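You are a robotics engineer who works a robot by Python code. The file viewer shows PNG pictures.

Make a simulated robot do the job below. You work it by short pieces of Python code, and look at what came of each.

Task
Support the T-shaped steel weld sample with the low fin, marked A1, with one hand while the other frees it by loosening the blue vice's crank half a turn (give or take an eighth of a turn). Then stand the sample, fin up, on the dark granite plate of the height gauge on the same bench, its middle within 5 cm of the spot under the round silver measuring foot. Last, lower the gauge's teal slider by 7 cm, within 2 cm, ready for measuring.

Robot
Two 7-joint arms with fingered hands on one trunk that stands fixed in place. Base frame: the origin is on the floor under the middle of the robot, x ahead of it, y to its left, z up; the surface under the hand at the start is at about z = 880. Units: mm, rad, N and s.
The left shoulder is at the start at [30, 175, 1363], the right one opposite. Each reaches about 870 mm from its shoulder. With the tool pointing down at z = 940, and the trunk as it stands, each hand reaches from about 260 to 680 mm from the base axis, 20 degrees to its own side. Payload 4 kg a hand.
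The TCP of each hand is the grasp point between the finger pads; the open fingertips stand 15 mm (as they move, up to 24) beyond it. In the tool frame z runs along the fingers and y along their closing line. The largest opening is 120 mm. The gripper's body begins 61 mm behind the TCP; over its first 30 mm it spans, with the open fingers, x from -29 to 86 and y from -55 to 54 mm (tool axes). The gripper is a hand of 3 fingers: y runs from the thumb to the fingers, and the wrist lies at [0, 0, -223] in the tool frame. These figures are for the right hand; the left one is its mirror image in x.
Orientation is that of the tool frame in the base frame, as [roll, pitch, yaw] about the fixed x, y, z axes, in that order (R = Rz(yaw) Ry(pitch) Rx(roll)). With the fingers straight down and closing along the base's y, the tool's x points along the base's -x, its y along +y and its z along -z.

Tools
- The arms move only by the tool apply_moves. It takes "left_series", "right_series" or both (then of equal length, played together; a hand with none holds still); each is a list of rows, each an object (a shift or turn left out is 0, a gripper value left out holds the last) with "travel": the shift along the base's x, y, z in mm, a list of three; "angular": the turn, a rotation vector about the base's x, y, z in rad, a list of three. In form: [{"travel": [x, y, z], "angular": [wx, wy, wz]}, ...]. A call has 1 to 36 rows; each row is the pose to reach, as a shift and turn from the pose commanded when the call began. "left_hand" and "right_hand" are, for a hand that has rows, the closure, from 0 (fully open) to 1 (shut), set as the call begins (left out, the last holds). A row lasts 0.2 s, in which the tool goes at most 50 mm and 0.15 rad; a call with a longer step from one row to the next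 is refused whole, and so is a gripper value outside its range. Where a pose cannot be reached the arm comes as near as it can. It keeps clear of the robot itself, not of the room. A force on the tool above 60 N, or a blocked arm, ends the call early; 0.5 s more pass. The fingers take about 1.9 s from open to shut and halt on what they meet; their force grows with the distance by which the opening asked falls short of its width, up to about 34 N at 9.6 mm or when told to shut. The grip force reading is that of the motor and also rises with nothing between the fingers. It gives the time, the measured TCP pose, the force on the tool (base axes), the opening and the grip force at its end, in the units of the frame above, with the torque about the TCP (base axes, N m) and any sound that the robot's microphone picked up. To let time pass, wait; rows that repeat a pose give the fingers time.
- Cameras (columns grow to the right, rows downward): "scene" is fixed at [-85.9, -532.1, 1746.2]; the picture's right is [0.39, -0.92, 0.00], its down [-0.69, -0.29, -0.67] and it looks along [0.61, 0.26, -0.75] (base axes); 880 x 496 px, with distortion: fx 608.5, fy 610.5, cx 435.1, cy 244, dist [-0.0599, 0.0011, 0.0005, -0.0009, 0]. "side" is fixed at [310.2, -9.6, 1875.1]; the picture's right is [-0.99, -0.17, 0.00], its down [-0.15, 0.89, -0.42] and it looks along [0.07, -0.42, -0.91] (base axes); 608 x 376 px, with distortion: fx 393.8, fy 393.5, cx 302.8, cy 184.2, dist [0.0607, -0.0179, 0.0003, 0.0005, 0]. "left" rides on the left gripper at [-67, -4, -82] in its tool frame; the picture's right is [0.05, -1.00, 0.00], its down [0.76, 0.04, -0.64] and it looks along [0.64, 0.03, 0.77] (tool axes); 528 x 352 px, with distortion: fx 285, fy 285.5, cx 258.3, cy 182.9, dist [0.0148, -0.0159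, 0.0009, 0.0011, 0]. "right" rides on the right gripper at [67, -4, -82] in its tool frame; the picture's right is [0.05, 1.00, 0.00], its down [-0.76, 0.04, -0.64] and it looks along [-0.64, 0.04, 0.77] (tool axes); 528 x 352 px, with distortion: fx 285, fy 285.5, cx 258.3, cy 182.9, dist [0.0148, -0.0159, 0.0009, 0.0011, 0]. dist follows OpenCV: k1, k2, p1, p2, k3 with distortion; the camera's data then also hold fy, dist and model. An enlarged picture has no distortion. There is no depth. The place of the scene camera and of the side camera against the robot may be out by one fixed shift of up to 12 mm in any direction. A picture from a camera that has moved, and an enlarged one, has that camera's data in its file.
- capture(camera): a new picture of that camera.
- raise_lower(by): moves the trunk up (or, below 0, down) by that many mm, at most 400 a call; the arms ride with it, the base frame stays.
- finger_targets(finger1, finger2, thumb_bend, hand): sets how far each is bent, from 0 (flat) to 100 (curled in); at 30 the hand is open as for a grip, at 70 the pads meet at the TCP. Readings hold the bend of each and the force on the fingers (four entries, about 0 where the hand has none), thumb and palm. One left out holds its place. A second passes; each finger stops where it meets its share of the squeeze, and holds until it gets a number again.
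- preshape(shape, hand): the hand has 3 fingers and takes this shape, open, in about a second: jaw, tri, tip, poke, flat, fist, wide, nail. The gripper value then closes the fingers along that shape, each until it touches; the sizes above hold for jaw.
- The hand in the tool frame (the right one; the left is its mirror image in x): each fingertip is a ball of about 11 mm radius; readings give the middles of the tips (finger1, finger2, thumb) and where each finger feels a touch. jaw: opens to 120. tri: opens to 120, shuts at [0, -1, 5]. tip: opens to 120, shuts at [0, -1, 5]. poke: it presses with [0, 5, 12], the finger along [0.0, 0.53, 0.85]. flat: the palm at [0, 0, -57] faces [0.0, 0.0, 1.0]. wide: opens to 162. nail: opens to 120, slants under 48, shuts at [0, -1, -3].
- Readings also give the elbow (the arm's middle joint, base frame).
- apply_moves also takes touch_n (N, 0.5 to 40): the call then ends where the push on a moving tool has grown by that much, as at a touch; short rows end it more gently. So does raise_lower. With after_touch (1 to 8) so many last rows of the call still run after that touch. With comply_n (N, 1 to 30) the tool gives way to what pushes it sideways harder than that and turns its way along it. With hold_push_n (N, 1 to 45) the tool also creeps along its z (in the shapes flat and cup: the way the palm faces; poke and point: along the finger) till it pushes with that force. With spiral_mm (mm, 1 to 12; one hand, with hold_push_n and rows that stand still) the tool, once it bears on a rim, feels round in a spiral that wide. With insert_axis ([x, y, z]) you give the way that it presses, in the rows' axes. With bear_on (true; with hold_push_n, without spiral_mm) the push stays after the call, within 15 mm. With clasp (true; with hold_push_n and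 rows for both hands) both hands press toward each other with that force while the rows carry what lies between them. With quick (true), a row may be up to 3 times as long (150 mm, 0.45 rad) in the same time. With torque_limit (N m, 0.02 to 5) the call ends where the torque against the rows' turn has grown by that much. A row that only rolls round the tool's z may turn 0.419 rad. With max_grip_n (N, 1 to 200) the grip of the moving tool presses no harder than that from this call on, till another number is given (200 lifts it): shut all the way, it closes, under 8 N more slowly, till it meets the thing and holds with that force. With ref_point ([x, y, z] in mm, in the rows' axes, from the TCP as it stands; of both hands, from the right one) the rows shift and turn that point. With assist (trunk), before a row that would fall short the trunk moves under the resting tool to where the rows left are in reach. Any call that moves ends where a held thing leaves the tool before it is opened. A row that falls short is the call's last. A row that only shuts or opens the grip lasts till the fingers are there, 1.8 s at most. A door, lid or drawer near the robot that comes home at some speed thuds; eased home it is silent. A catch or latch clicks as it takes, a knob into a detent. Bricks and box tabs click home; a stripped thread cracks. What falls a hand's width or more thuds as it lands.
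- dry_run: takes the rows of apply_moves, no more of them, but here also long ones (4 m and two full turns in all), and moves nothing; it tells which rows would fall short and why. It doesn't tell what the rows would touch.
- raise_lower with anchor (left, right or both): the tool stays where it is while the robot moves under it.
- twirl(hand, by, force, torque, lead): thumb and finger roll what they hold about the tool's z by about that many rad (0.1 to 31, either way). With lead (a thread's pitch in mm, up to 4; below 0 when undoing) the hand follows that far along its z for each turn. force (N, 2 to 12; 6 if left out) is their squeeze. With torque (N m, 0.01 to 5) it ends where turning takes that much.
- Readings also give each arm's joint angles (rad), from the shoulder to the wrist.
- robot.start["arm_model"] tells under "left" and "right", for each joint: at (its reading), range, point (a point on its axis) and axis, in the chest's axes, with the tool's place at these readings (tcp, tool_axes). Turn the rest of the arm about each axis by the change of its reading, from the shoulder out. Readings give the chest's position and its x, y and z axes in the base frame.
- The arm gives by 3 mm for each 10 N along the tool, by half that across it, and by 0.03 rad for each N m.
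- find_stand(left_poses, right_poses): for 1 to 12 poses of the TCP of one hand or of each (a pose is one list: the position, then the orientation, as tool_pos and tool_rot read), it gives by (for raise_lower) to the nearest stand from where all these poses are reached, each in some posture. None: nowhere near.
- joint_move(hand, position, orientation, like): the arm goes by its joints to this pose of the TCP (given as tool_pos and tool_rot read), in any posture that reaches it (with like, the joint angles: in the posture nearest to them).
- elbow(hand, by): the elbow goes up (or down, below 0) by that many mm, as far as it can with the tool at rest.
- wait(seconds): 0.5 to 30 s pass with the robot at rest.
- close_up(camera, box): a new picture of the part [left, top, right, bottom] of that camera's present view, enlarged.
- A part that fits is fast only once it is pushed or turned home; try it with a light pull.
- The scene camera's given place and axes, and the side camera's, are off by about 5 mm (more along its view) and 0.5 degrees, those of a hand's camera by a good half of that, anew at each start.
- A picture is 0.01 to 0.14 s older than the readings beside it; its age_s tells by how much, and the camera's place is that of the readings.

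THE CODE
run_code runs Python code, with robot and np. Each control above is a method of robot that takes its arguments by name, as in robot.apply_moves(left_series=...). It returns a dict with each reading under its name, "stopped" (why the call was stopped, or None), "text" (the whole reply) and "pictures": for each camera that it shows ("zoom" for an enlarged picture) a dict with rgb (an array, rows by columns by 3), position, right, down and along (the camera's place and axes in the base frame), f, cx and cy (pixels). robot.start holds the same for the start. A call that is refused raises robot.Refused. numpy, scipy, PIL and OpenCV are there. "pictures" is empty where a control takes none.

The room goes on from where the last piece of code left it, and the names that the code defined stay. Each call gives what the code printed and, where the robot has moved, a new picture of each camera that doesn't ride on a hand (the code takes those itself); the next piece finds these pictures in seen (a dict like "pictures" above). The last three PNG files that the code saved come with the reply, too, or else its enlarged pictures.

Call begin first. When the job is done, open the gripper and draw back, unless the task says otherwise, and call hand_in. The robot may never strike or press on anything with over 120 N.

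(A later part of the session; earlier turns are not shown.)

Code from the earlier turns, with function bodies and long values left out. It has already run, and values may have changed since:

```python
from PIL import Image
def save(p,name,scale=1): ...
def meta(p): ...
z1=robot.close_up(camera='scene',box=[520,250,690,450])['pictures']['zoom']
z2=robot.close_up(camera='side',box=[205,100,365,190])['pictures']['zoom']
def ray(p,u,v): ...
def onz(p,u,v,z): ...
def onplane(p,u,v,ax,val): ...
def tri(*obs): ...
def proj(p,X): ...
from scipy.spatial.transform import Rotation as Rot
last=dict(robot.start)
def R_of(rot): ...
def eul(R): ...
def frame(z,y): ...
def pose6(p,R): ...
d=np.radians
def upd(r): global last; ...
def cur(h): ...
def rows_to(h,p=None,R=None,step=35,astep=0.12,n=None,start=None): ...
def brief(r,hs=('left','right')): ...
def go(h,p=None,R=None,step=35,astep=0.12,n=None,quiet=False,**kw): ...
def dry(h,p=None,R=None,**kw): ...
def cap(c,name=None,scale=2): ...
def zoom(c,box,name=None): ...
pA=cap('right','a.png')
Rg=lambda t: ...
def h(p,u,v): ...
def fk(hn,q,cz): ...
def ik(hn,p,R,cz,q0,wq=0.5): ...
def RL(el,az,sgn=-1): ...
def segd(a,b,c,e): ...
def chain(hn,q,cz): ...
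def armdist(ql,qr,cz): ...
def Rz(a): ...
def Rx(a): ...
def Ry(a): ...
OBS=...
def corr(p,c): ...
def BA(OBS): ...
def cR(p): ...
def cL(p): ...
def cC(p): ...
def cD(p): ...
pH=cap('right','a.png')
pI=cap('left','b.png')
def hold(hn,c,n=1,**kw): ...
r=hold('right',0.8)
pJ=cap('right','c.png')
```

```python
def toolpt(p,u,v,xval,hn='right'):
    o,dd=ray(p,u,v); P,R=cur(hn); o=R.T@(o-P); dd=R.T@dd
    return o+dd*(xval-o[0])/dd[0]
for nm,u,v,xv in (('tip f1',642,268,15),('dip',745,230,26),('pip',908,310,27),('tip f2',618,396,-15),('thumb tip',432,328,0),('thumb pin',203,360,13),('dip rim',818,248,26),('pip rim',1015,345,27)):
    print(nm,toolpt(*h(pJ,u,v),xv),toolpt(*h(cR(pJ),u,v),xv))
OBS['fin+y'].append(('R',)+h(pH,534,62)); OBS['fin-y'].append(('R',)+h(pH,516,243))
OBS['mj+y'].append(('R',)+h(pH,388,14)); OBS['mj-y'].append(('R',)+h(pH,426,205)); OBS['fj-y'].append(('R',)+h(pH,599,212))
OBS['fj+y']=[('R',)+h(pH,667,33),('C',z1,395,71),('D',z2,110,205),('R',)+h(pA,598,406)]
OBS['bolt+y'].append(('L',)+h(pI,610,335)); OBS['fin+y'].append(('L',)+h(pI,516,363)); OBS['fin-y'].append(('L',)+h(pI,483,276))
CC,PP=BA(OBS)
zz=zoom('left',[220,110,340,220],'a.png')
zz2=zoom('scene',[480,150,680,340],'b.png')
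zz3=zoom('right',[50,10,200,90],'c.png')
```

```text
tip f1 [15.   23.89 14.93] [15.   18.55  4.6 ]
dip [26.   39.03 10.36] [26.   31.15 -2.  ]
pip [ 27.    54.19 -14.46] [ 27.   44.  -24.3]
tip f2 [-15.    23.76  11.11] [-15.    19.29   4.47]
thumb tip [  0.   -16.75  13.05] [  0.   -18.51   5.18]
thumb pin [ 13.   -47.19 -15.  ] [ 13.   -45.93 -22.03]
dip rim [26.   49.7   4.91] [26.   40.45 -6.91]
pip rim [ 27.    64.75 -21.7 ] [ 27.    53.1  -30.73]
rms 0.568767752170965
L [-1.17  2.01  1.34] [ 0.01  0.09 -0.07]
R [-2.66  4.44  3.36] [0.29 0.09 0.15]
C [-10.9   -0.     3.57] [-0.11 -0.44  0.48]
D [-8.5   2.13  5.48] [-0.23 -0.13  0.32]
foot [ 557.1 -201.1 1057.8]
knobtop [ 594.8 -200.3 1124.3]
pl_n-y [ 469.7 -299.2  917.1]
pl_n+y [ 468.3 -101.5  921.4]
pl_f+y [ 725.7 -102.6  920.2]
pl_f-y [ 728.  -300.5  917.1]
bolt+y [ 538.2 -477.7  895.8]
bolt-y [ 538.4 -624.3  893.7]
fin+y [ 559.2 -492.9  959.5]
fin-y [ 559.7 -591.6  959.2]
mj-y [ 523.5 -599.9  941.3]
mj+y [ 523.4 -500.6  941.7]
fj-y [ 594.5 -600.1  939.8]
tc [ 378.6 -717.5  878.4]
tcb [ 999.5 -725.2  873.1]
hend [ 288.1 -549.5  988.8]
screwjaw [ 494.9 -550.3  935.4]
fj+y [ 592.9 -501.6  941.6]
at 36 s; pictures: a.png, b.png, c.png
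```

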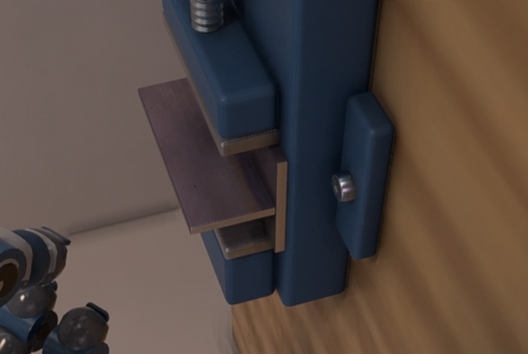

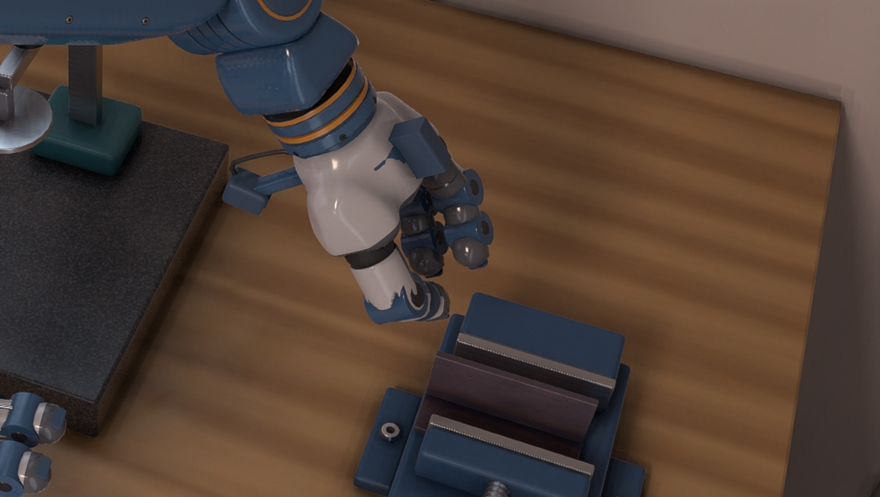

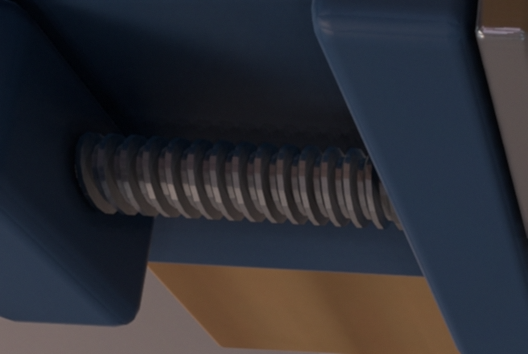

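```python
ims=[]
for sh in ('tip','tri','jaw'):
    r=upd(robot.preshape(shape=sh,hand='right')); print(sh,r['right_fingertips'],r['right_opening'])
    r=hold('right',0.9); r=hold('right',0.96)
    ims.append(cap('right')['rgb'])
Image.fromarray(np.vstack(ims).astype('uint8')).save('a.png')
for t in (0,8,15,22):
    print(t); dry('right',[559.5,-538,955],Rg(t))
```

```text
tip [[14.4, 68.8, 6.0], [-15.0, 68.5, 6.1], [0.2, -68.7, 4.1]] 119.4
right c 0.9 open 12.7 grip 0.1 tips [[15.5, 13.4, 2.4], [-14.8, 12.2, 3.2], [0.3, -11.6, 0.1]] bend [74.0, 74.0, 67.0] ff [0.0, 0.0, 0.1, 0.0, 0.1, 0.1] F [0.3, 0.3, -0.5] T [-0.02, 0.02, 0.02] None
right c 0.96 open 7.1 grip 9.0 tips [[15.0, 9.1, 1.3], [-14.5, 9.6, 2.0], [-0.3, -9.5, 1.2]] bend [76.0, 76.0, 68.0] ff [0.0, 0.1, 0.1, 0.0, 0.0, 0.0] F [0.3, 0.0, 0.3] T [-0.01, 0.0, 0.03] None
tri [[15.3, 65.1, 7.1], [-15.2, 65.0, 7.2], [0.6, -67.0, 4.7]] 118.4
right c 0.9 open 12.8 grip 0.1 tips [[15.7, 14.9, 3.4], [-14.8, 14.4, 3.2], [0.2, -14.2, 1.3]] bend [74.0, 74.0, 67.0] ff [0.1, 0.1, 0.0, 0.0, 0.0, 0.0] F [-0.3, 0.4, 0.2] T [-0.04, 0.0, -0.02] None
right c 0.96 open 5.8 grip 0.1 tips [[14.7, 9.0, 2.4], [-15.3, 9.3, 3.4], [-0.4, -7.9, -0.1]] bend [76.0, 76.0, 68.0] ff [0.0, 0.0, 0.0, 0.1, 0.0, 0.0] F [-0.1, 0.3, -1.0] T [0.0, -0.01, 0.02] None
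jaw [[14.8, 67.6, 5.8], [-15.0, 66.7, 5.9], [-0.7, -69.3, 4.1]] 118.7
right c 0.9 open 13.5 grip 0.1 tips [[15.3, 12.4, 2.6], [-14.6, 12.4, 2.1], [0.1, -12.1, -0.8]] bend [75.0, 75.0, 67.0] ff [0.1, 0.1, 0.0, 0.0, 0.1, 0.0] F [-0.9, 0.4, 0.0] T [-0.01, 0.05, -0.01] None
right c 0.96 open 5.6 grip 0.0 tips [[15.2, 11.1, 2.9], [-14.9, 11.2, 2.7], [-0.3, -12.4, 2.1]] bend [75.0, 75.0, 68.0] ff [0.0, 0.0, 0.1, 0.0, 0.0, 0.0] F [-0.4, -0.5, -0.6] T [0.01, 0.01, 0.01] None
0
every row is in reach
right fingertips at the last pose, as now bent (base frame): [[571.0, -522.0, 951.0], [571.0, -552.0, 951.0], [548.0, -537.0, 952.0]]
8
every row is in reach
right fingertips at the last pose, as now bent (base frame): [[571.0, -523.0, 949.0], [571.0, -553.0, 954.0], [548.0, -538.0, 952.0]]
15
every row is in reach
right fingertips at the last pose, as now bent (base frame): [[571.0, -524.0, 948.0], [571.0, -553.0, 955.0], [548.0, -538.0, 952.0]]
22
every row is in reach
right fingertips at the last pose, as now bent (base frame): [[571.0, -525.0, 946.0], [571.0, -552.0, 957.0], [548.0, -538.0, 953.0]]
at 50 s; pictures: scene, side, a.png
```

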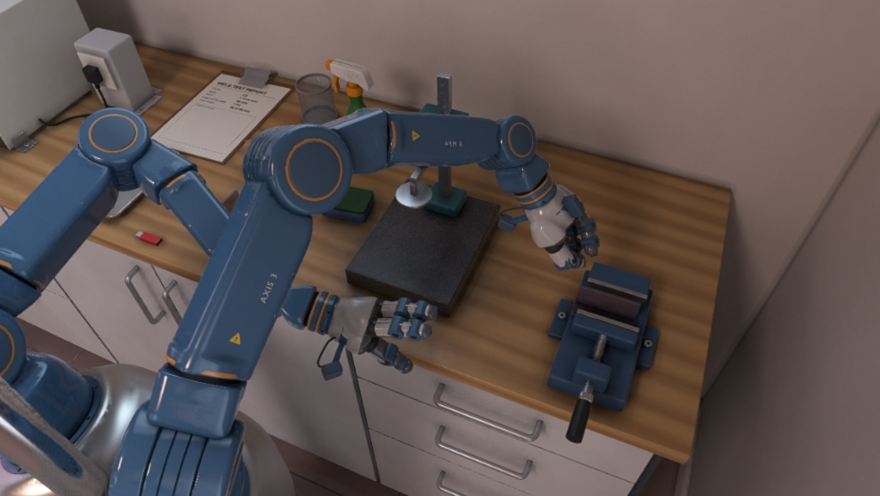

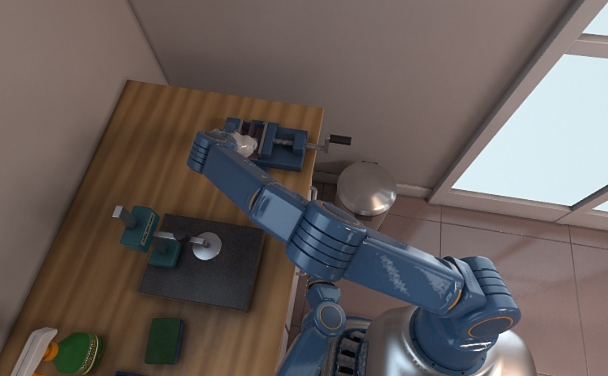

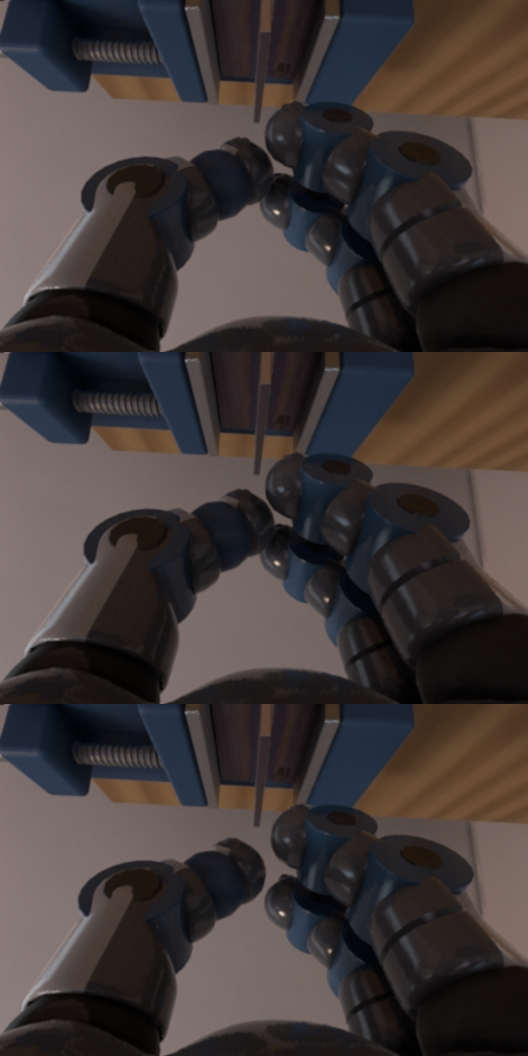

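```python
r=hold('right',0.7); r=hold('right',0.82,n=3)
r=go('right',[559.5,-537,1010],Rg(10),step=20,astep=0.08)
r=go('right',[559.5,-539,980],Rg(10),step=10)
print(r['right_fingertips'],r['right_opening'])
pK=cap('right','a.png')
zz=zoom('left',[170,100,330,250],'b.png')
```

```text
right c 0.7 open 37.1 grip 0.1 tips [[15.3, 29.3, 5.5], [-14.7, 29.4, 4.6], [-0.4, -30.0, 3.4]] bend [58.0, 58.0, 57.0] ff [0.0, 0.0, 0.0, 0.1, 0.0, 0.1] F [-0.2, -0.7, 0.8] T [-0.03, 0.0, -0.01] None
right c 0.82 open 20.2 grip 0.1 tips [[15.1, 21.3, 5.0], [-14.4, 20.8, 5.1], [0.5, -22.9, 2.6]] bend [63.0, 63.0, 63.0] ff [0.0, 0.0, 0.0, 0.1, 0.0, 0.0] F [-0.3, -0.4, 0.6] T [-0.01, 0.03, 0.02] None
t 55.1 stopped: None
  right pos [560.3, -536.5, 1008.2] rot [3.136, 0.177, 1.57] F [0.2, -0.1, 0.0] T [-0.04, 0.03, 0.02] open 20.2 grip 0.1
    q [0.239, 0.976, -0.73, 0.681, 0.166, 1.293, -0.621] elbow [306.5, -319.5, 1247.8]
   right joints allow a turn about the tool's z of: [3.84, -2.443] | chest position: [0.7, 0.3, 1124.3]
t 56.1 stopped: None
  right pos [558.8, -539.9, 981.9] rot [-3.134, 0.174, 1.568] F [-1.2, -0.6, 0.4] T [0.01, -0.02, -0.02] open 20.2 grip 0.1
    q [0.262, 1.012, -0.717, 0.688, 0.169, 1.255, -0.621] elbow [313.7, -323.0, 1234.6]
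   right joints allow a turn about the tool's z of: [3.84, -2.618] | chest position: [0.8, 0.3, 1124.3]
[[15.1, 21.3, 5.0], [-14.4, 20.8, 5.1], [0.1, -23.4, 4.7]] 20.2
at 56 s; pictures: scene, side, a.png, b.png
```

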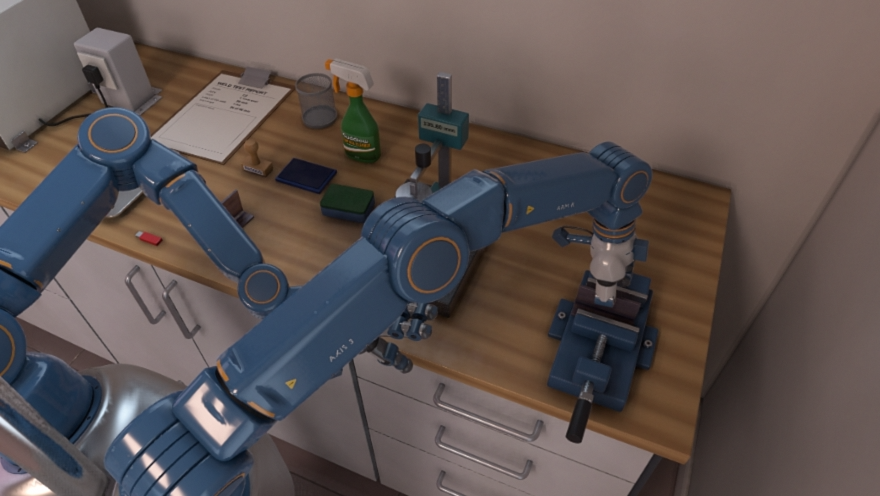

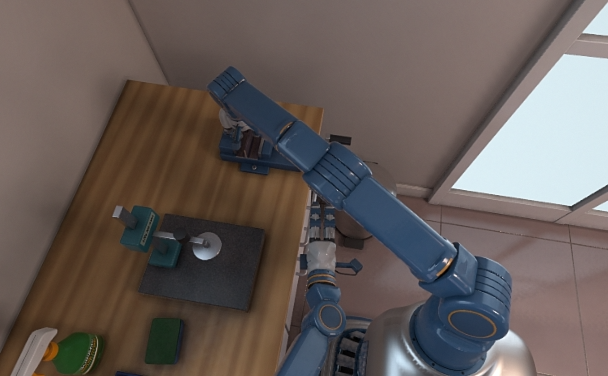

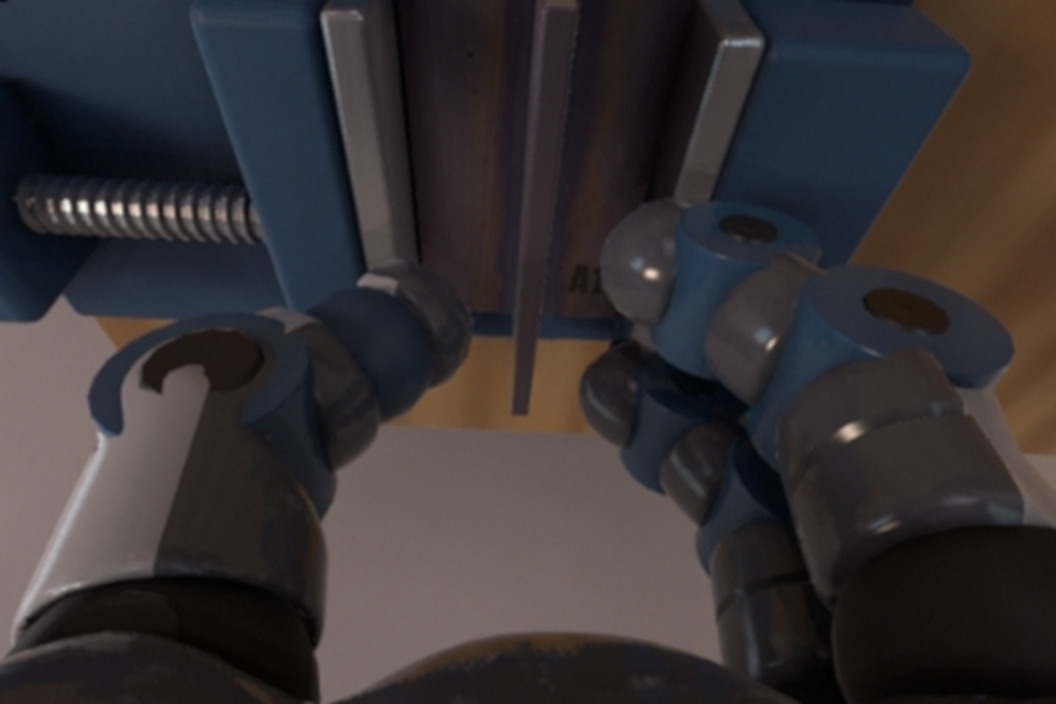

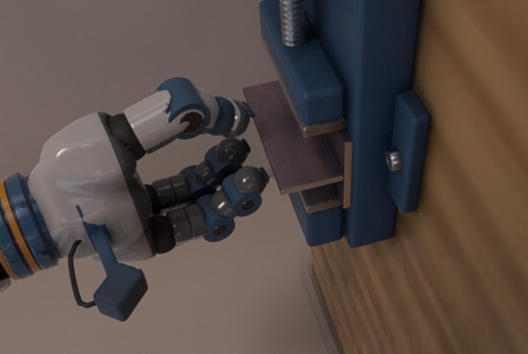

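```python
r=go('left',[290,-400,985],RL(10,10),step=25)
pL1=cap('left','a.png')
r=go('left',[270,-450,950],RL(10,10),step=25)
pL2=cap('left','b.png')
print(armdist(last['left_joint angles'],last['right_joint angles'],last['chest position'][2]))
```

```text
t 57.6 stopped: None
  left pos [289.5, -401.0, 984.3] rot [1.741, -0.031, 0.171] F [-0.1, 0.1, -0.4] T [-0.01, -0.01, -0.02] open 119.9 grip 0.1
    q [-0.187, 1.566, 0.862, 1.887, -0.246, -0.663, -1.223] elbow [351.4, 86.4, 1135.8]
   left joints allow a turn about the tool's z of: [3.316, -5.236] | chest position: [0.7, 0.5, 1124.3]
t 58.6 stopped: None
  left pos [270.1, -451.5, 949.6] rot [1.748, -0.027, 0.167] F [-0.2, 0.4, -0.9] T [0.01, -0.01, 0.01] open 119.9 grip 0.2
    q [-0.314, 1.689, 0.862, 1.71, -0.253, -0.663, -1.22] elbow [333.7, 35.3, 1101.1]
   left joints allow a turn about the tool's z of: [2.793, -4.887] | chest position: [1.6, 0.4, 1118.2]
191.02105703473038
at 59 s; pictures: scene, side, a.png, b.png
```

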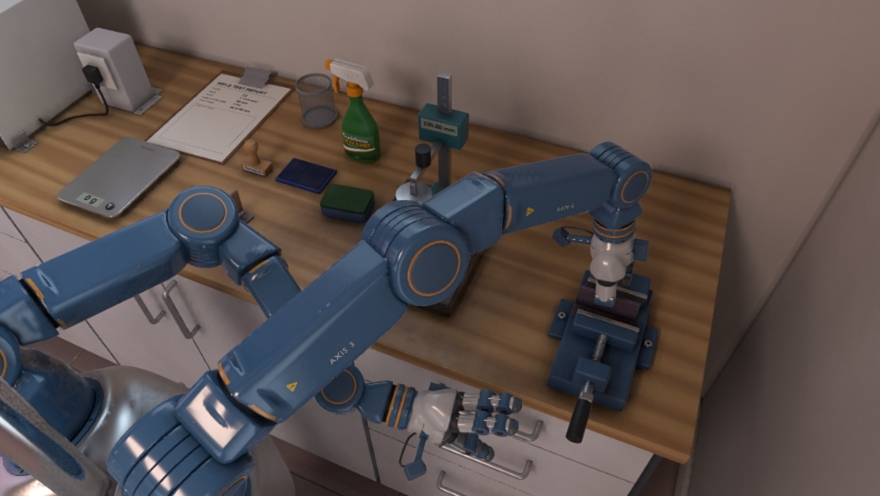

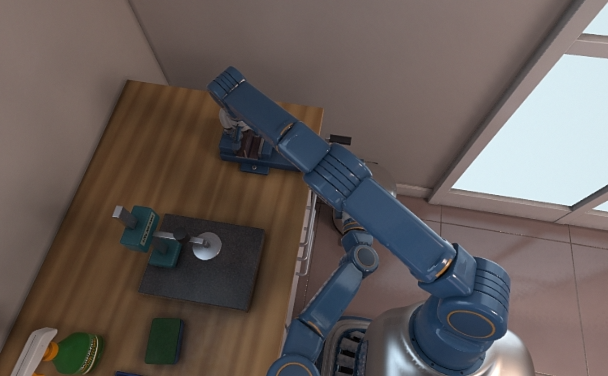

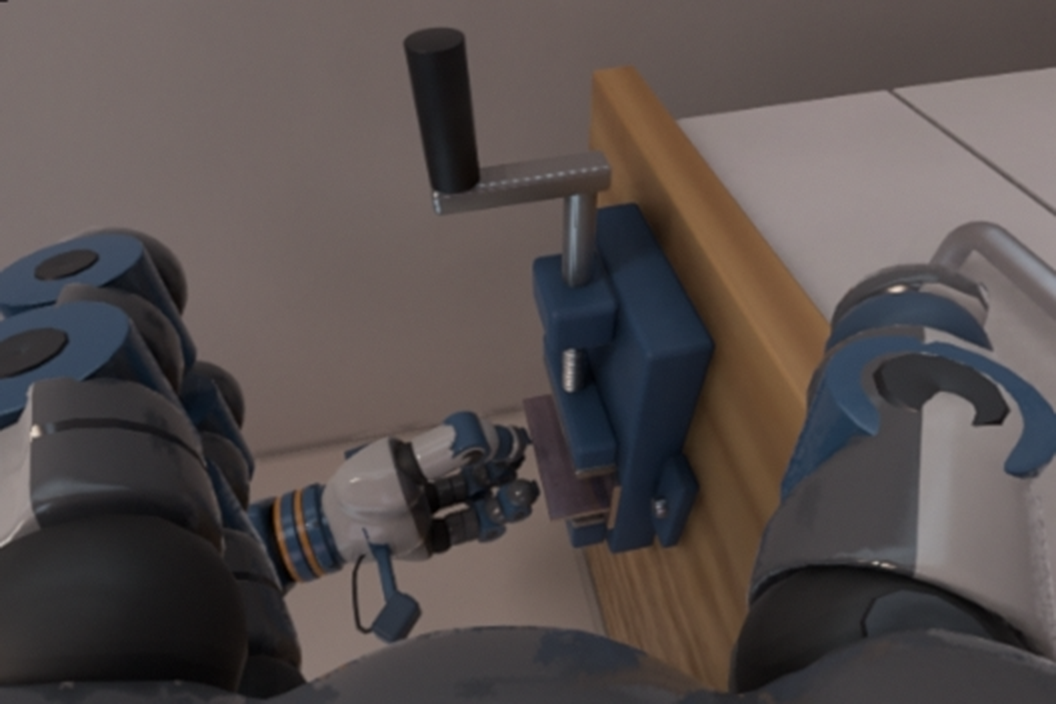

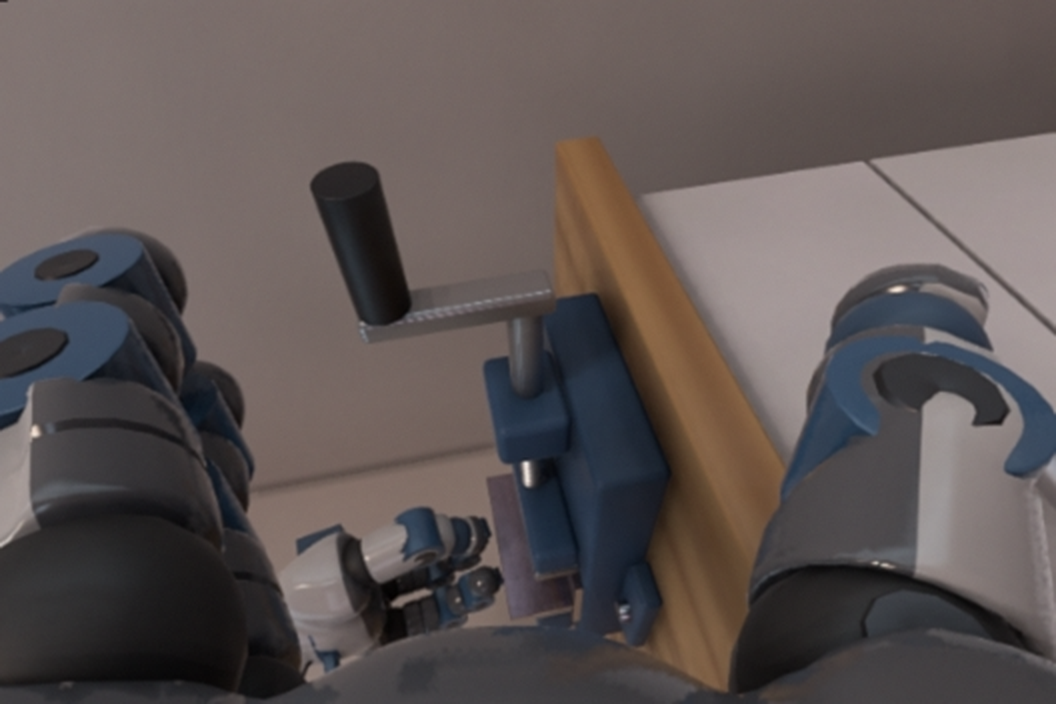

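```python
brief(last|{'text':''},('right',))
OBS['hend']+=[('L',)+h(pL1,434,41),('L',)+h(pL2,344,181)]
OBS['hroot']=[('L',)+h(pL1,457,181),('L',)+h(pL2,383,307),('D',z2,474,163)]
OBS['shaftblock']=[('L',)+h(pL1,577,277),('L',)+h(pL2,527,387),('D',z2,380,190),('C',z1,396,333),('R',)+h(pA,547,88)]
OBS['tc']+=[('L',)+h(pL1,593,71),('L',)+h(pL2,557,142)]
OBS['fin-y']+=[('L',)+h(pL1,523,399),('L',)+h(pL2,487,477),('R',)+h(pK,520,414)]
OBS['fin+y']+=[('L',)+h(pL1,549,519),('L',)+h(pL2,510,618),('R',)+h(pK,560,7)]
OBS['bolt+y']+=[('L',)+h(pL1,659,508),('L',)+h(pL2,623,612)]
OBS['mj+y']+=[('R',)+h(pK,343,14)]; OBS['fj+y']+=[('R',)+h(pK,742,42)]
CC,PP=BA(OBS)
for p,uvs in ((pL1,[(434,41),(457,181),(580,195),(577,277),(573,370)]),(pL2,[(344,181),(383,307),(526,322),(527,387),(531,475)])):
    print([np.round(onplane(*h(cL(p),*uv),1,-550),1) for uv in uvs])
```

```text
t 58.6 stopped: None
  right pos [558.7, -539.7, 982.1] rot [-3.134, 0.174, 1.57] F [-0.7, -0.2, 0.4] T [0.02, 0.01, -0.01] open 20.2 grip 0.1
    q [0.26, 1.007, -0.717, 0.679, 0.168, 1.269, -0.621] elbow [310.0, -322.2, 1230.3]
   
rms 0.6542446757576157
L [0.82 0.96 1.57] [ 0.03  0.   -0.38]
R [-3.4   3.92  4.25] [0.19 0.14 0.24]
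C [-10.86  -0.13   3.35] [-0.13 -0.43  0.41]
D [-9.33  3.42  1.95] [-0.16 -0.08  0.29]
foot [ 558.6 -200.  1056.2]
knobtop [ 596.1 -198.7 1122.9]
pl_n-y [ 470.5 -299.2  915.6]
pl_n+y [ 468.5 -100.6  919.4]
pl_f+y [ 727.  -101.3  917.3]
pl_f-y [ 730.1 -300.1  914.9]
bolt+y [ 539.1 -477.9  895. ]
bolt-y [ 538.4 -624.5  893.7]
fin+y [ 559.3 -493.1  959.6]
fin-y [ 559.2 -592.1  959.4]
mj-y [ 523.2 -600.3  941.7]
mj+y [ 523.5 -501.7  941.3]
fj-y [ 594.2 -600.6  940. ]
tc [ 378.4 -717.   879.8]
tcb [1002.1 -726.   872. ]
hend [ 288.4 -550.1  988. ]
screwjaw [ 494.8 -550.8  935.8]
fj+y [ 593.  -502.4  941.6]
hroot [ 342.3 -549.2  987.5]
shaftblock [ 406.1 -549.7  933.1]
[array([ 288.7, -550. ,  988. ]), array([ 343.3, -550. ,  987. ]), array([ 358.9, -550. ,  933.3]), array([ 407. , -550. ,  933.2]), array([ 481.6, -550. ,  933.3])]
[array([ 287.8, -550. ,  987.9]), array([ 342.5, -550. ,  987.9]), array([ 363.7, -550. ,  932. ]), array([ 408. , -550. ,  933.1]), array([ 492.8, -550. ,  933.5])]
at 59 s; pictures: none, as the robot has not moved
```

```python
CY,CZ,CRAD=-550.0,933.0,55.0
def hpos(a,x=310): return np.array([x-2*a/180,CY+CRAD*np.sin(d(a)),CZ+CRAD*np.cos(d(a))])
RLc=RL(8,6)
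p0_,R0_=cur('left')
w=Rot.from_matrix(RLc@R0_.T).as_rotvec()
wps=[np.array([305,-470,995]),hpos(0)]+[hpos(a) for a in range(15,196,15)]+[hpos(180)+[0,70,10]]
rows=[{'travel':list(map(float,p-p0_)),'angular':list(map(float,w))} for p in wps]
print(robot.dry_run(left_series=rows)['text'])
ql=np.array(last['left_joint angles'])
for p in wps:
    ql,e=ik('left',p,RLc,1120,ql); print(p,ql,round(e,1),np.round(chain('left',ql,1120)[1]),round(armdist(ql,last['right_joint angles'],1120)))
```

```text
every row is in reach
left fingertips at the last pose, as now bent (base frame): [[293.0, -495.0, 958.0], [323.0, -492.0, 959.0], [308.0, -471.0, 817.0]]
[ 305 -470  995] [-0.3   1.66  0.94  1.57 -0.3  -0.43 -1.18] 0.0 [ 336.   41. 1114.] 181
[ 310. -550.  988.] [-0.51  1.81  1.03  1.15 -0.34 -0.26 -1.16] 0.0 [ 292.  -30. 1091.] 173
[ 309.83 -535.76  986.13] [-0.47  1.79  1.01  1.23 -0.34 -0.29 -1.16] 0.0 [ 302.  -17. 1093.] 178
[ 309.67 -522.5   980.63] [-0.42  1.78  1.    1.3  -0.35 -0.32 -1.17] 0.0 [ 310.   -5. 1091.] 185
[ 309.5  -511.11  971.89] [-0.38  1.79  0.99  1.35 -0.37 -0.34 -1.18] 0.0 [ 316.    5. 1084.] 195
[ 309.33 -502.37  960.5 ] [-0.35  1.81  0.99  1.37 -0.4  -0.35 -1.18] 0.0 [ 319.   13. 1075.] 207
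[ 309.17 -496.87  947.24] [-0.32  1.84  0.99  1.38 -0.43 -0.35 -1.19] 0.0 [ 319.   18. 1063.] 219
[ 309. -495.  933.] [-0.3   1.88  1.    1.37 -0.47 -0.35 -1.19] 0.0 [ 317.   20. 1049.] 231
[ 308.83 -496.87  918.76] [-0.29  1.93  1.01  1.34 -0.52 -0.33 -1.19] 0.0 [ 313.   18. 1035.] 243
[ 308.67 -502.37  905.5 ] [-0.3   1.98  1.04  1.28 -0.57 -0.31 -1.18] 0.0 [ 305.   14. 1021.] 252
[ 308.5  -511.11  894.11] [-0.32  2.03  1.07  1.21 -0.63 -0.27 -1.16] 0.0 [ 296.    6. 1009.] 259
[ 308.33 -522.5   885.37] [-0.38  2.03  1.04  1.13 -0.78 -0.28 -0.96] 0.0 [ 287.  -10. 1013.] 257
[ 308.17 -535.76  879.87] [-0.46  2.03  1.01  1.03 -0.92 -0.28 -0.75] 0.0 [ 276.  -27. 1019.] 250
[ 308. -550.  878.] [-0.54  2.03  0.98  0.93 -1.04 -0.28 -0.55] 0.0 [ 263.  -45. 1024.] 239
[ 307.83 -564.24  879.87] [-0.62  2.03  0.95  0.82 -1.15 -0.28 -0.36] 0.0 [ 248.  -62. 1030.] 225
[ 308. -480.  888.] [-0.41  1.79  0.7   1.36 -0.78 -0.52 -0.64] 0.0 [ 313.    3. 1078.] 249
at 59 s; pictures: scene, side
```

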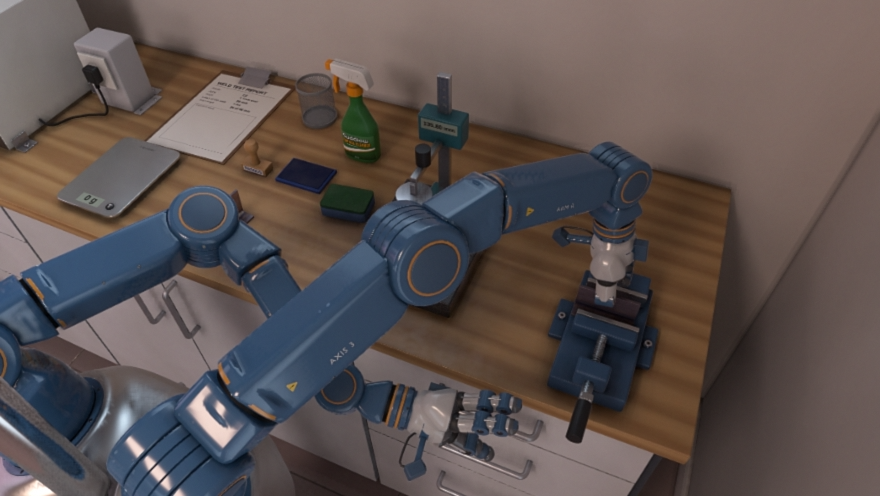

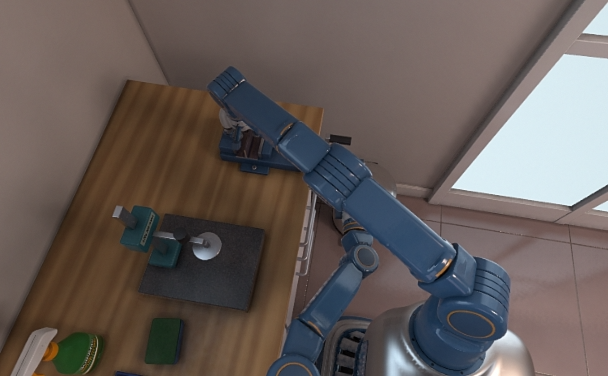

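```python
r=go('right',[559.3,-540,962],Rg(10),step=5,touch_n=3)
r=go('right',[559.3,-540,953],Rg(10),step=1.5,touch_n=3)
print(r['right_finger forces'],r['right_fingertips'])
pK2=cap('right','a.png')
zz=zoom('left',[170,210,320,340],'b.png')
```

```text
t 60.1 stopped: None
  right pos [559.5, -538.1, 962.0] rot [3.141, 0.17, 1.577] F [0.2, -0.2, 0.9] T [0.02, 0.01, -0.01] open 20.2 grip 0.0
    q [0.265, 1.018, -0.707, 0.721, 0.171, 1.21, -0.632] elbow [310.1, -321.8, 1226.6]
   right joints allow a turn about the tool's z of: [3.84, -2.618] | chest position: [1.4, 0.3, 1118.2]
t 62.4 stopped: stopped in row 7 (right hand): the force on the tool changed by as much as was asked; the commanded pose now lies on the row's line, as far along as the tool got
  right pos [558.0, -541.4, 953.4] rot [3.138, 0.173, 1.572] F [-1.7, 0.4, 1.1] T [0.06, -0.02, 0.01] open 20.4 grip 0.0
    q [0.267, 1.025, -0.705, 0.731, 0.171, 1.189, -0.625] elbow [312.0, -321.6, 1222.1]
   right joints allow a turn about the tool's z of: [3.84, -2.618] | chest position: [1.2, 0.5, 1118.2] | stopped in row 7 (right hand): the force on the tool changed by as much as was asked; the commanded pose now lies on the row's line, as far along as the tool got
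[2.3, 0.1, 0.0, 0.0, 0.0, 0.0] [[15.5, 20.1, 3.3], [-14.4, 20.8, 5.1], [0.1, -23.4, 4.7]]
at 62 s; pictures: scene, side, a.png, b.png
```

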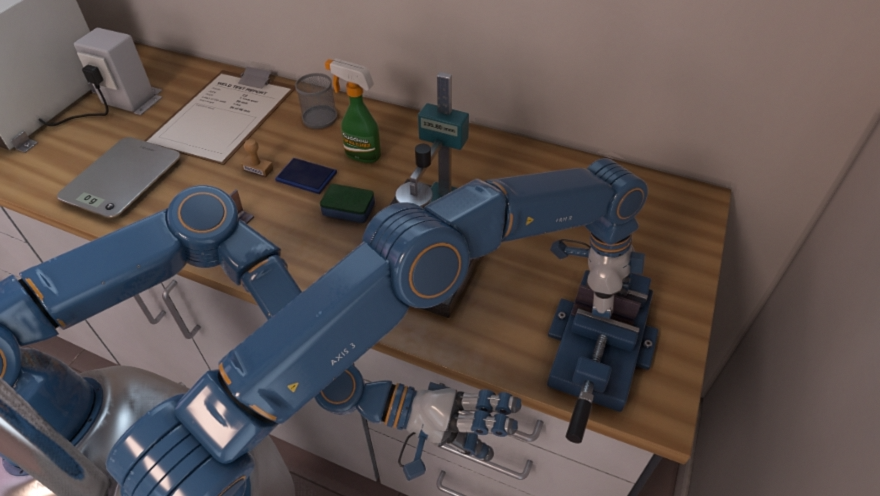

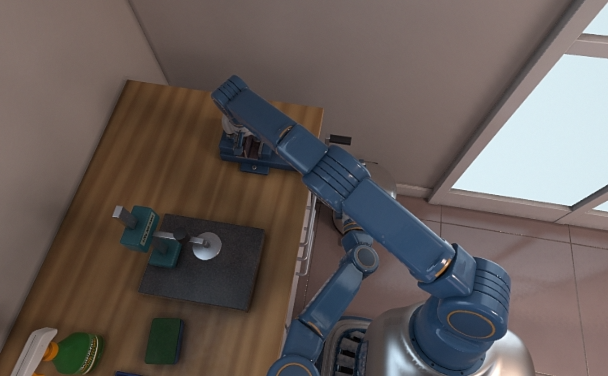

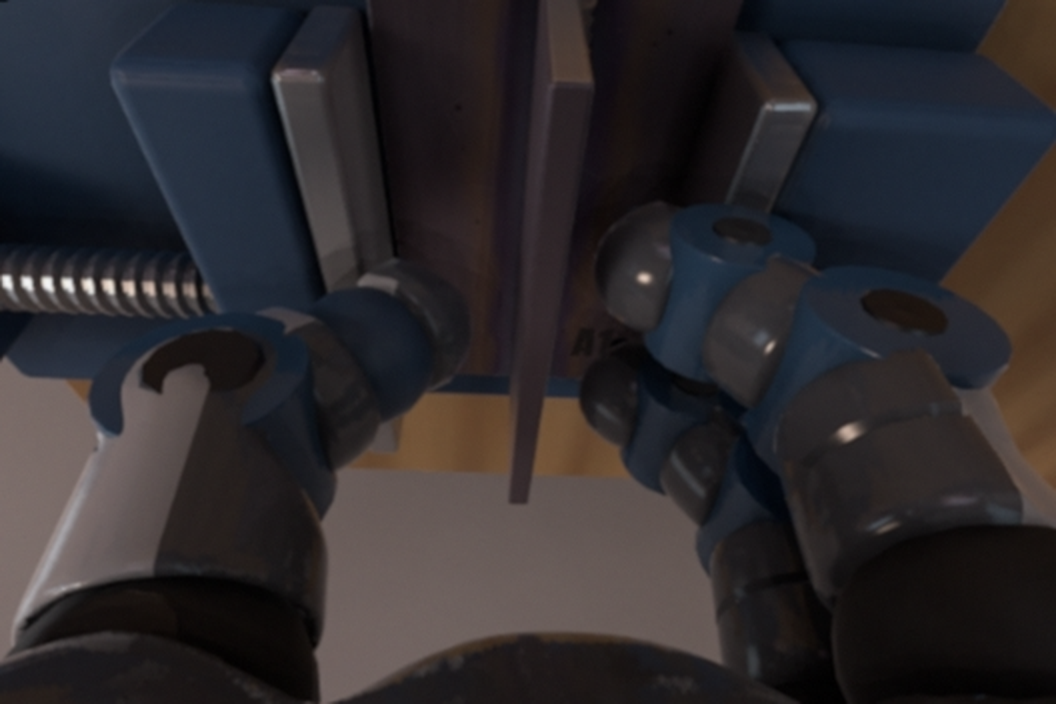

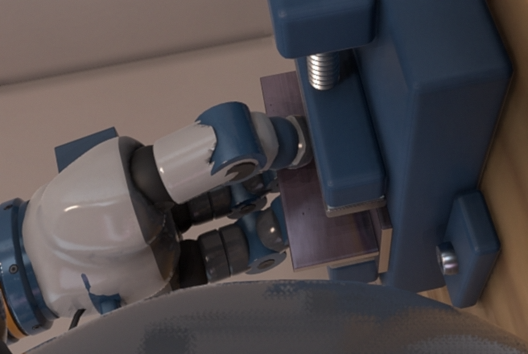

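```python
r=hold('right',1.0,n=8,max_grip_n=25)
brief(r,('right',))
print(r['text'])
pK3=cap('right','a.png')
zz=zoom('left',[170,210,320,340],'b.png')
```

```text
right c 1.0 open 1.6 grip 25.5 tips [[15.4, 10.2, 7.4], [-15.1, 9.5, 6.6], [0.3, -11.2, 2.1]] bend [66.0, 66.0, 69.0] ff [12.8, 11.2, 0.0, 0.1, 23.5, 0.1] F [0.4, 0.0, 0.2] T [0.08, -0.11, 0.0] None
t 64.7 stopped: None
  right pos [559.0, -541.1, 953.5] rot [3.136, 0.172, 1.571] F [0.4, 0.0, 0.2] T [0.08, -0.11, 0.0] open 1.6 grip 25.5
    q [0.269, 1.026, -0.703, 0.731, 0.173, 1.187, -0.625] elbow [311.7, -323.1, 1223.6]
   right joints allow a turn about the tool's z of: [3.84, -2.618] | chest position: [1.6, 0.3, 1118.2]
t: 64.7
left_tool_pos: [270.3, -451.2, 949.8]
left_tool_rot: [1.748, -0.027, 0.167]
left_ft_force: [-1.2, -1.1, 0.2]
left_mean force: [0.0, 0.22, -0.11]
left_wrist_torque: [0.01, 0.02, 0.0]
left_opening: 119.9
left_finger_force: 0.0
left_shape: jaw
left_bend: [30.0, 30.0, 30.0]
left_finger forces: [0.0, 0.0, 0.0, 0.1, 0.0, 0.1]
left_fingertips: [[-15.0, 71.1, 4.9], [14.9, 70.4, 5.5], [-0.1, -71.9, 3.2]]
left_joint angles: [-0.314, 1.688, 0.86, 1.712, -0.253, -0.663, -1.22]
left_elbow: [333.0, 35.9, 1103.9]
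right_tool_pos: [559.0, -541.1, 953.5]
right_tool_rot: [3.136, 0.172, 1.571]
right_ft_force: [0.4, 0.0, 0.2]
right_mean force: [-0.06, 0.11, 0.45]
right_wrist_torque: [0.08, -0.11, 0.0]
right_opening: 1.6
right_finger_force: 25.5
right_shape: jaw
right_bend: [66.0, 66.0, 69.0]
right_finger forces: [12.8, 11.2, 0.0, 0.1, 23.5, 0.1]
right_fingertips: [[15.4, 10.2, 7.4], [-15.1, 9.5, 6.6], [0.3, -11.2, 2.1]]
right_touch: [[16.2, 2.4, 6.8], [-15.0, 2.4, 7.7], [0.6, -3.1, 2.8]]
right_joint angles: [0.269, 1.026, -0.703, 0.731, 0.173, 1.187, -0.625]
right_elbow: [311.7, -323.1, 1223.6]
right joints allow a turn about the tool's z of: [3.84, -2.618]
trunk travel left (down, up): [-180.0, 360.0]
chest position: [1.6, 0.3, 1118.2]
chest axes: [[1.0, 0.0, -0.0006], [0.0, 1.0, 0.0001], [0.0006, -0.0001, 1.0]]
at 65 s; pictures: scene, side, a.png, b.png
```

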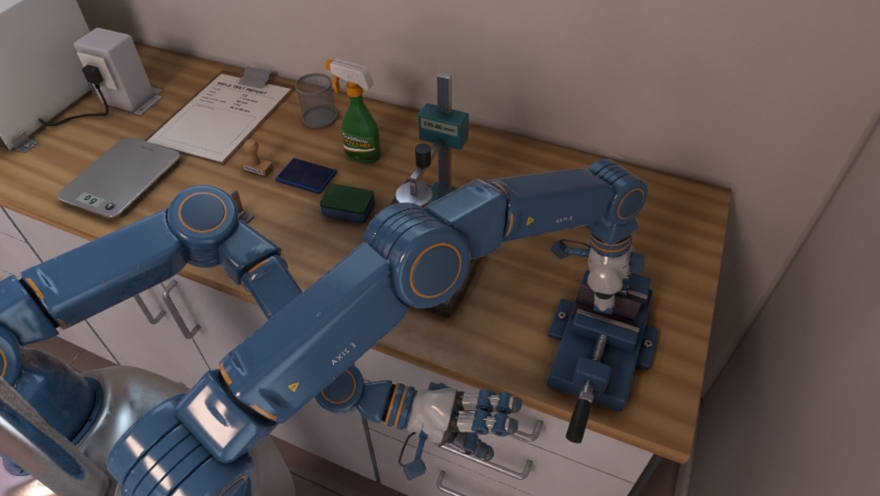

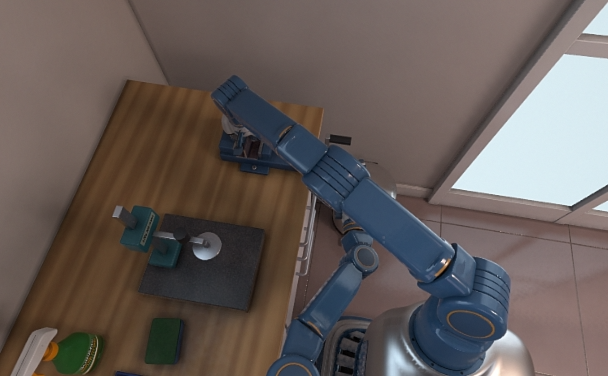

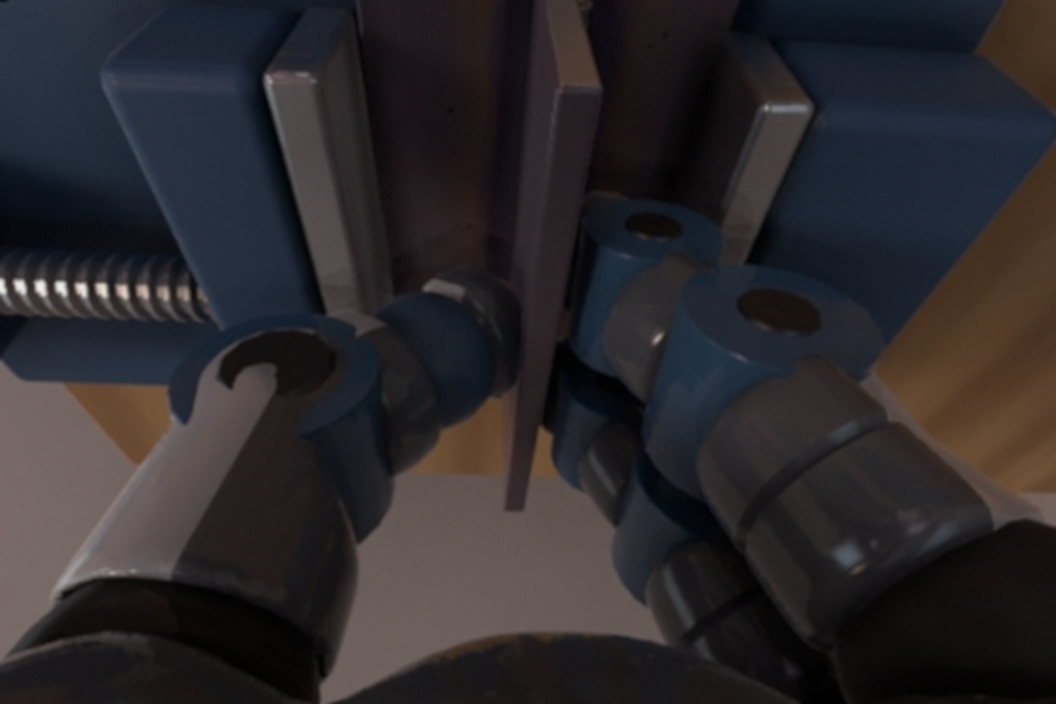

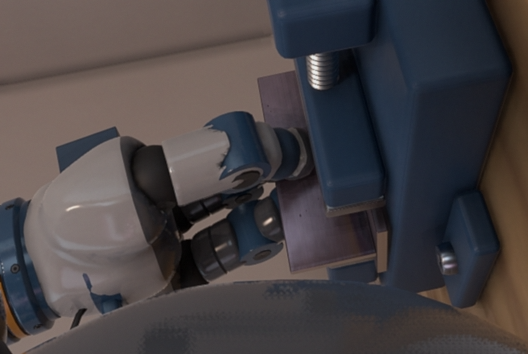

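```python
r=go('left',[305,-480,995],RLc,step=20,left_hand=0.5)
zL=RLc[:,2]
r=go('left',hpos(0)-1.0*zL,RLc,step=8,touch_n=5)
print(r['left_fingertips'],r['left_opening'])
brief(r,('right',))
pM=cap('left','a.png')
zz=zoom('scene',[500,340,640,470],'b.png')
```

```text
t 66.0 stopped: None
  left pos [306.8, -478.1, 995.2] rot [1.719, -0.01, 0.105] F [-0.2, -0.2, -0.3] T [0.0, -0.04, 0.03] open 66.0 grip 17.5
    q [-0.333, 1.655, 0.935, 1.536, -0.288, -0.422, -1.159] elbow [333.7, 29.5, 1116.7]
   left joints allow a turn about the tool's z of: [3.316, -5.236] | chest position: [1.6, 0.3, 1118.2]
t 69.3 stopped: None
  left pos [307.4, -550.0, 987.4] rot [1.703, -0.023, 0.105] F [0.4, 0.6, 0.1] T [0.03, 0.03, 0.02] open 60.5 grip 0.0
    q [-0.517, 1.798, 1.007, 1.168, -0.367, -0.286, -1.119] elbow [291.5, -31.0, 1092.7]
   left joints allow a turn about the tool's z of: [2.618, -5.236] | chest position: [1.6, 0.2, 1118.2]
[[-15.1, 40.4, 3.8], [15.2, 39.9, 3.9], [-0.2, -42.6, 2.5]] 60.5
t 69.3 stopped: None
  right pos [558.9, -541.2, 953.6] rot [3.136, 0.172, 1.571] F [0.6, 0.4, 0.3] T [0.07, -0.12, 0.02] open 1.6 grip 24.7
    q [0.269, 1.026, -0.703, 0.731, 0.173, 1.187, -0.625] elbow [311.7, -323.1, 1223.6]
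   left joints allow a turn about the tool's z of: [2.618, -5.236] | chest position: [1.6, 0.2, 1118.2]
at 69 s; pictures: scene, side, a.png, b.png
```

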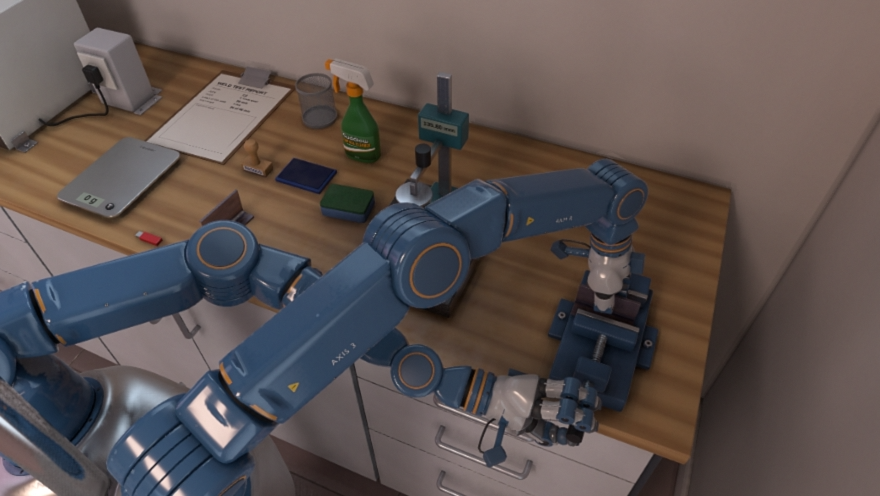

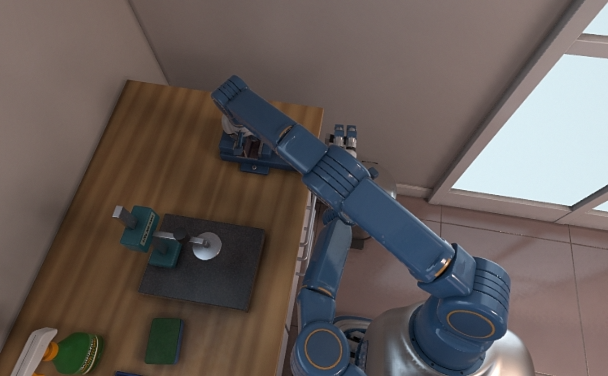

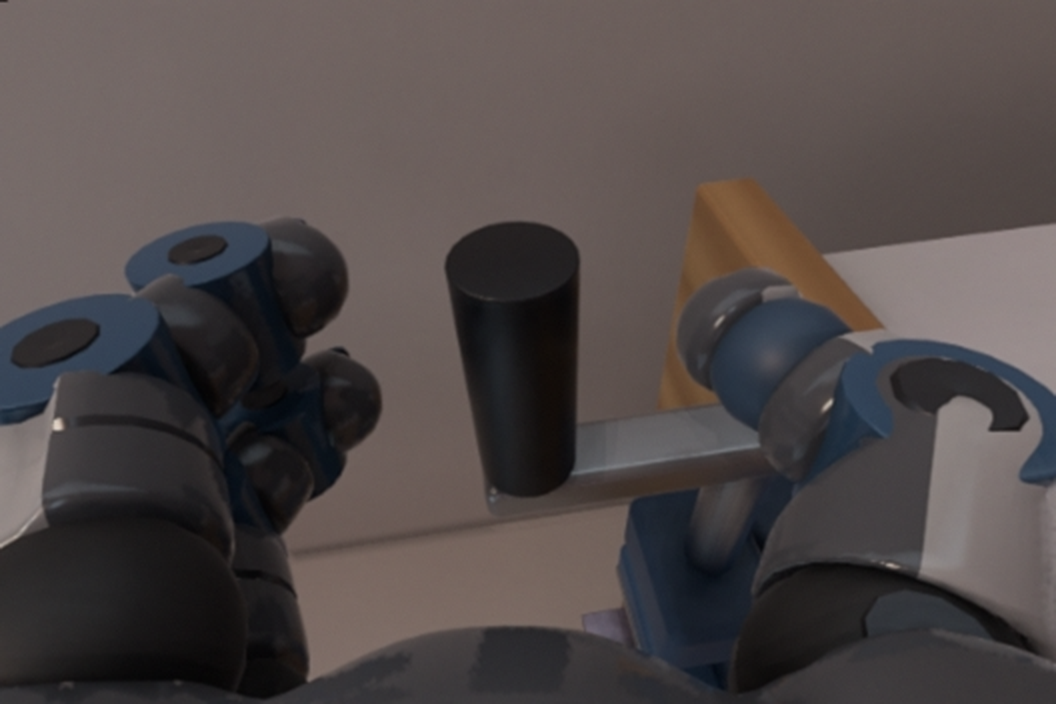

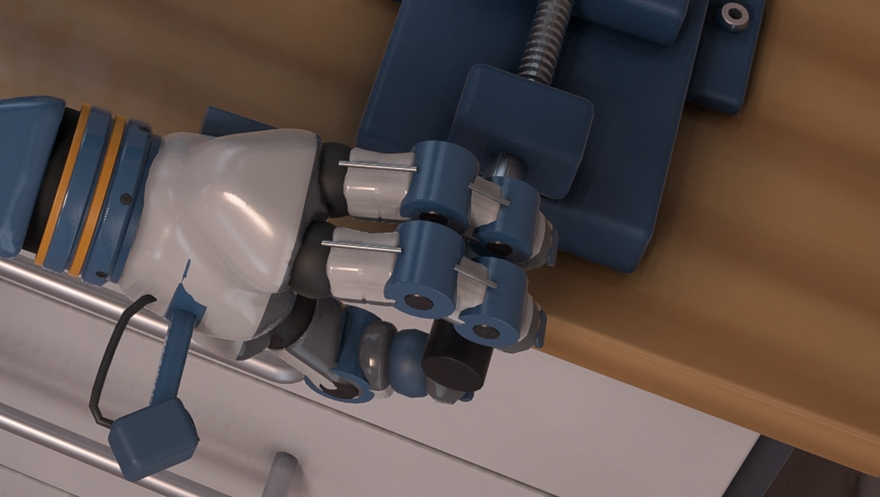

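```python
P,R=cur('left')
print('end',toolpt(*h(cL(pM),513,261),(R.T@(PP['hend']-P))[0],'left'),R.T@(PP['hend']-P))
print('root',toolpt(*h(cL(pM),528,468),(R.T@(PP['hroot']-P))[0],'left'),R.T@(PP['hroot']-P))
print('f1',toolpt(*h(cL(pM),297,277),-15,'left'),'f2',toolpt(*h(cL(pM),340,398),15,'left'),'th',toolpt(*h(cL(pM),728,330),0,'left'))
```

```text
end [-18.85   0.35   0.36] [-18.85   0.78  -1.98]
root [34.75 -0.09  1.86] [34.75 -0.33  2.93]
f1 [-15.    38.6    4.76] f2 [15.   38.77  5.75] th [  0.   -38.84   4.5 ]
at 69 s; pictures: none, as the robot has not moved
```

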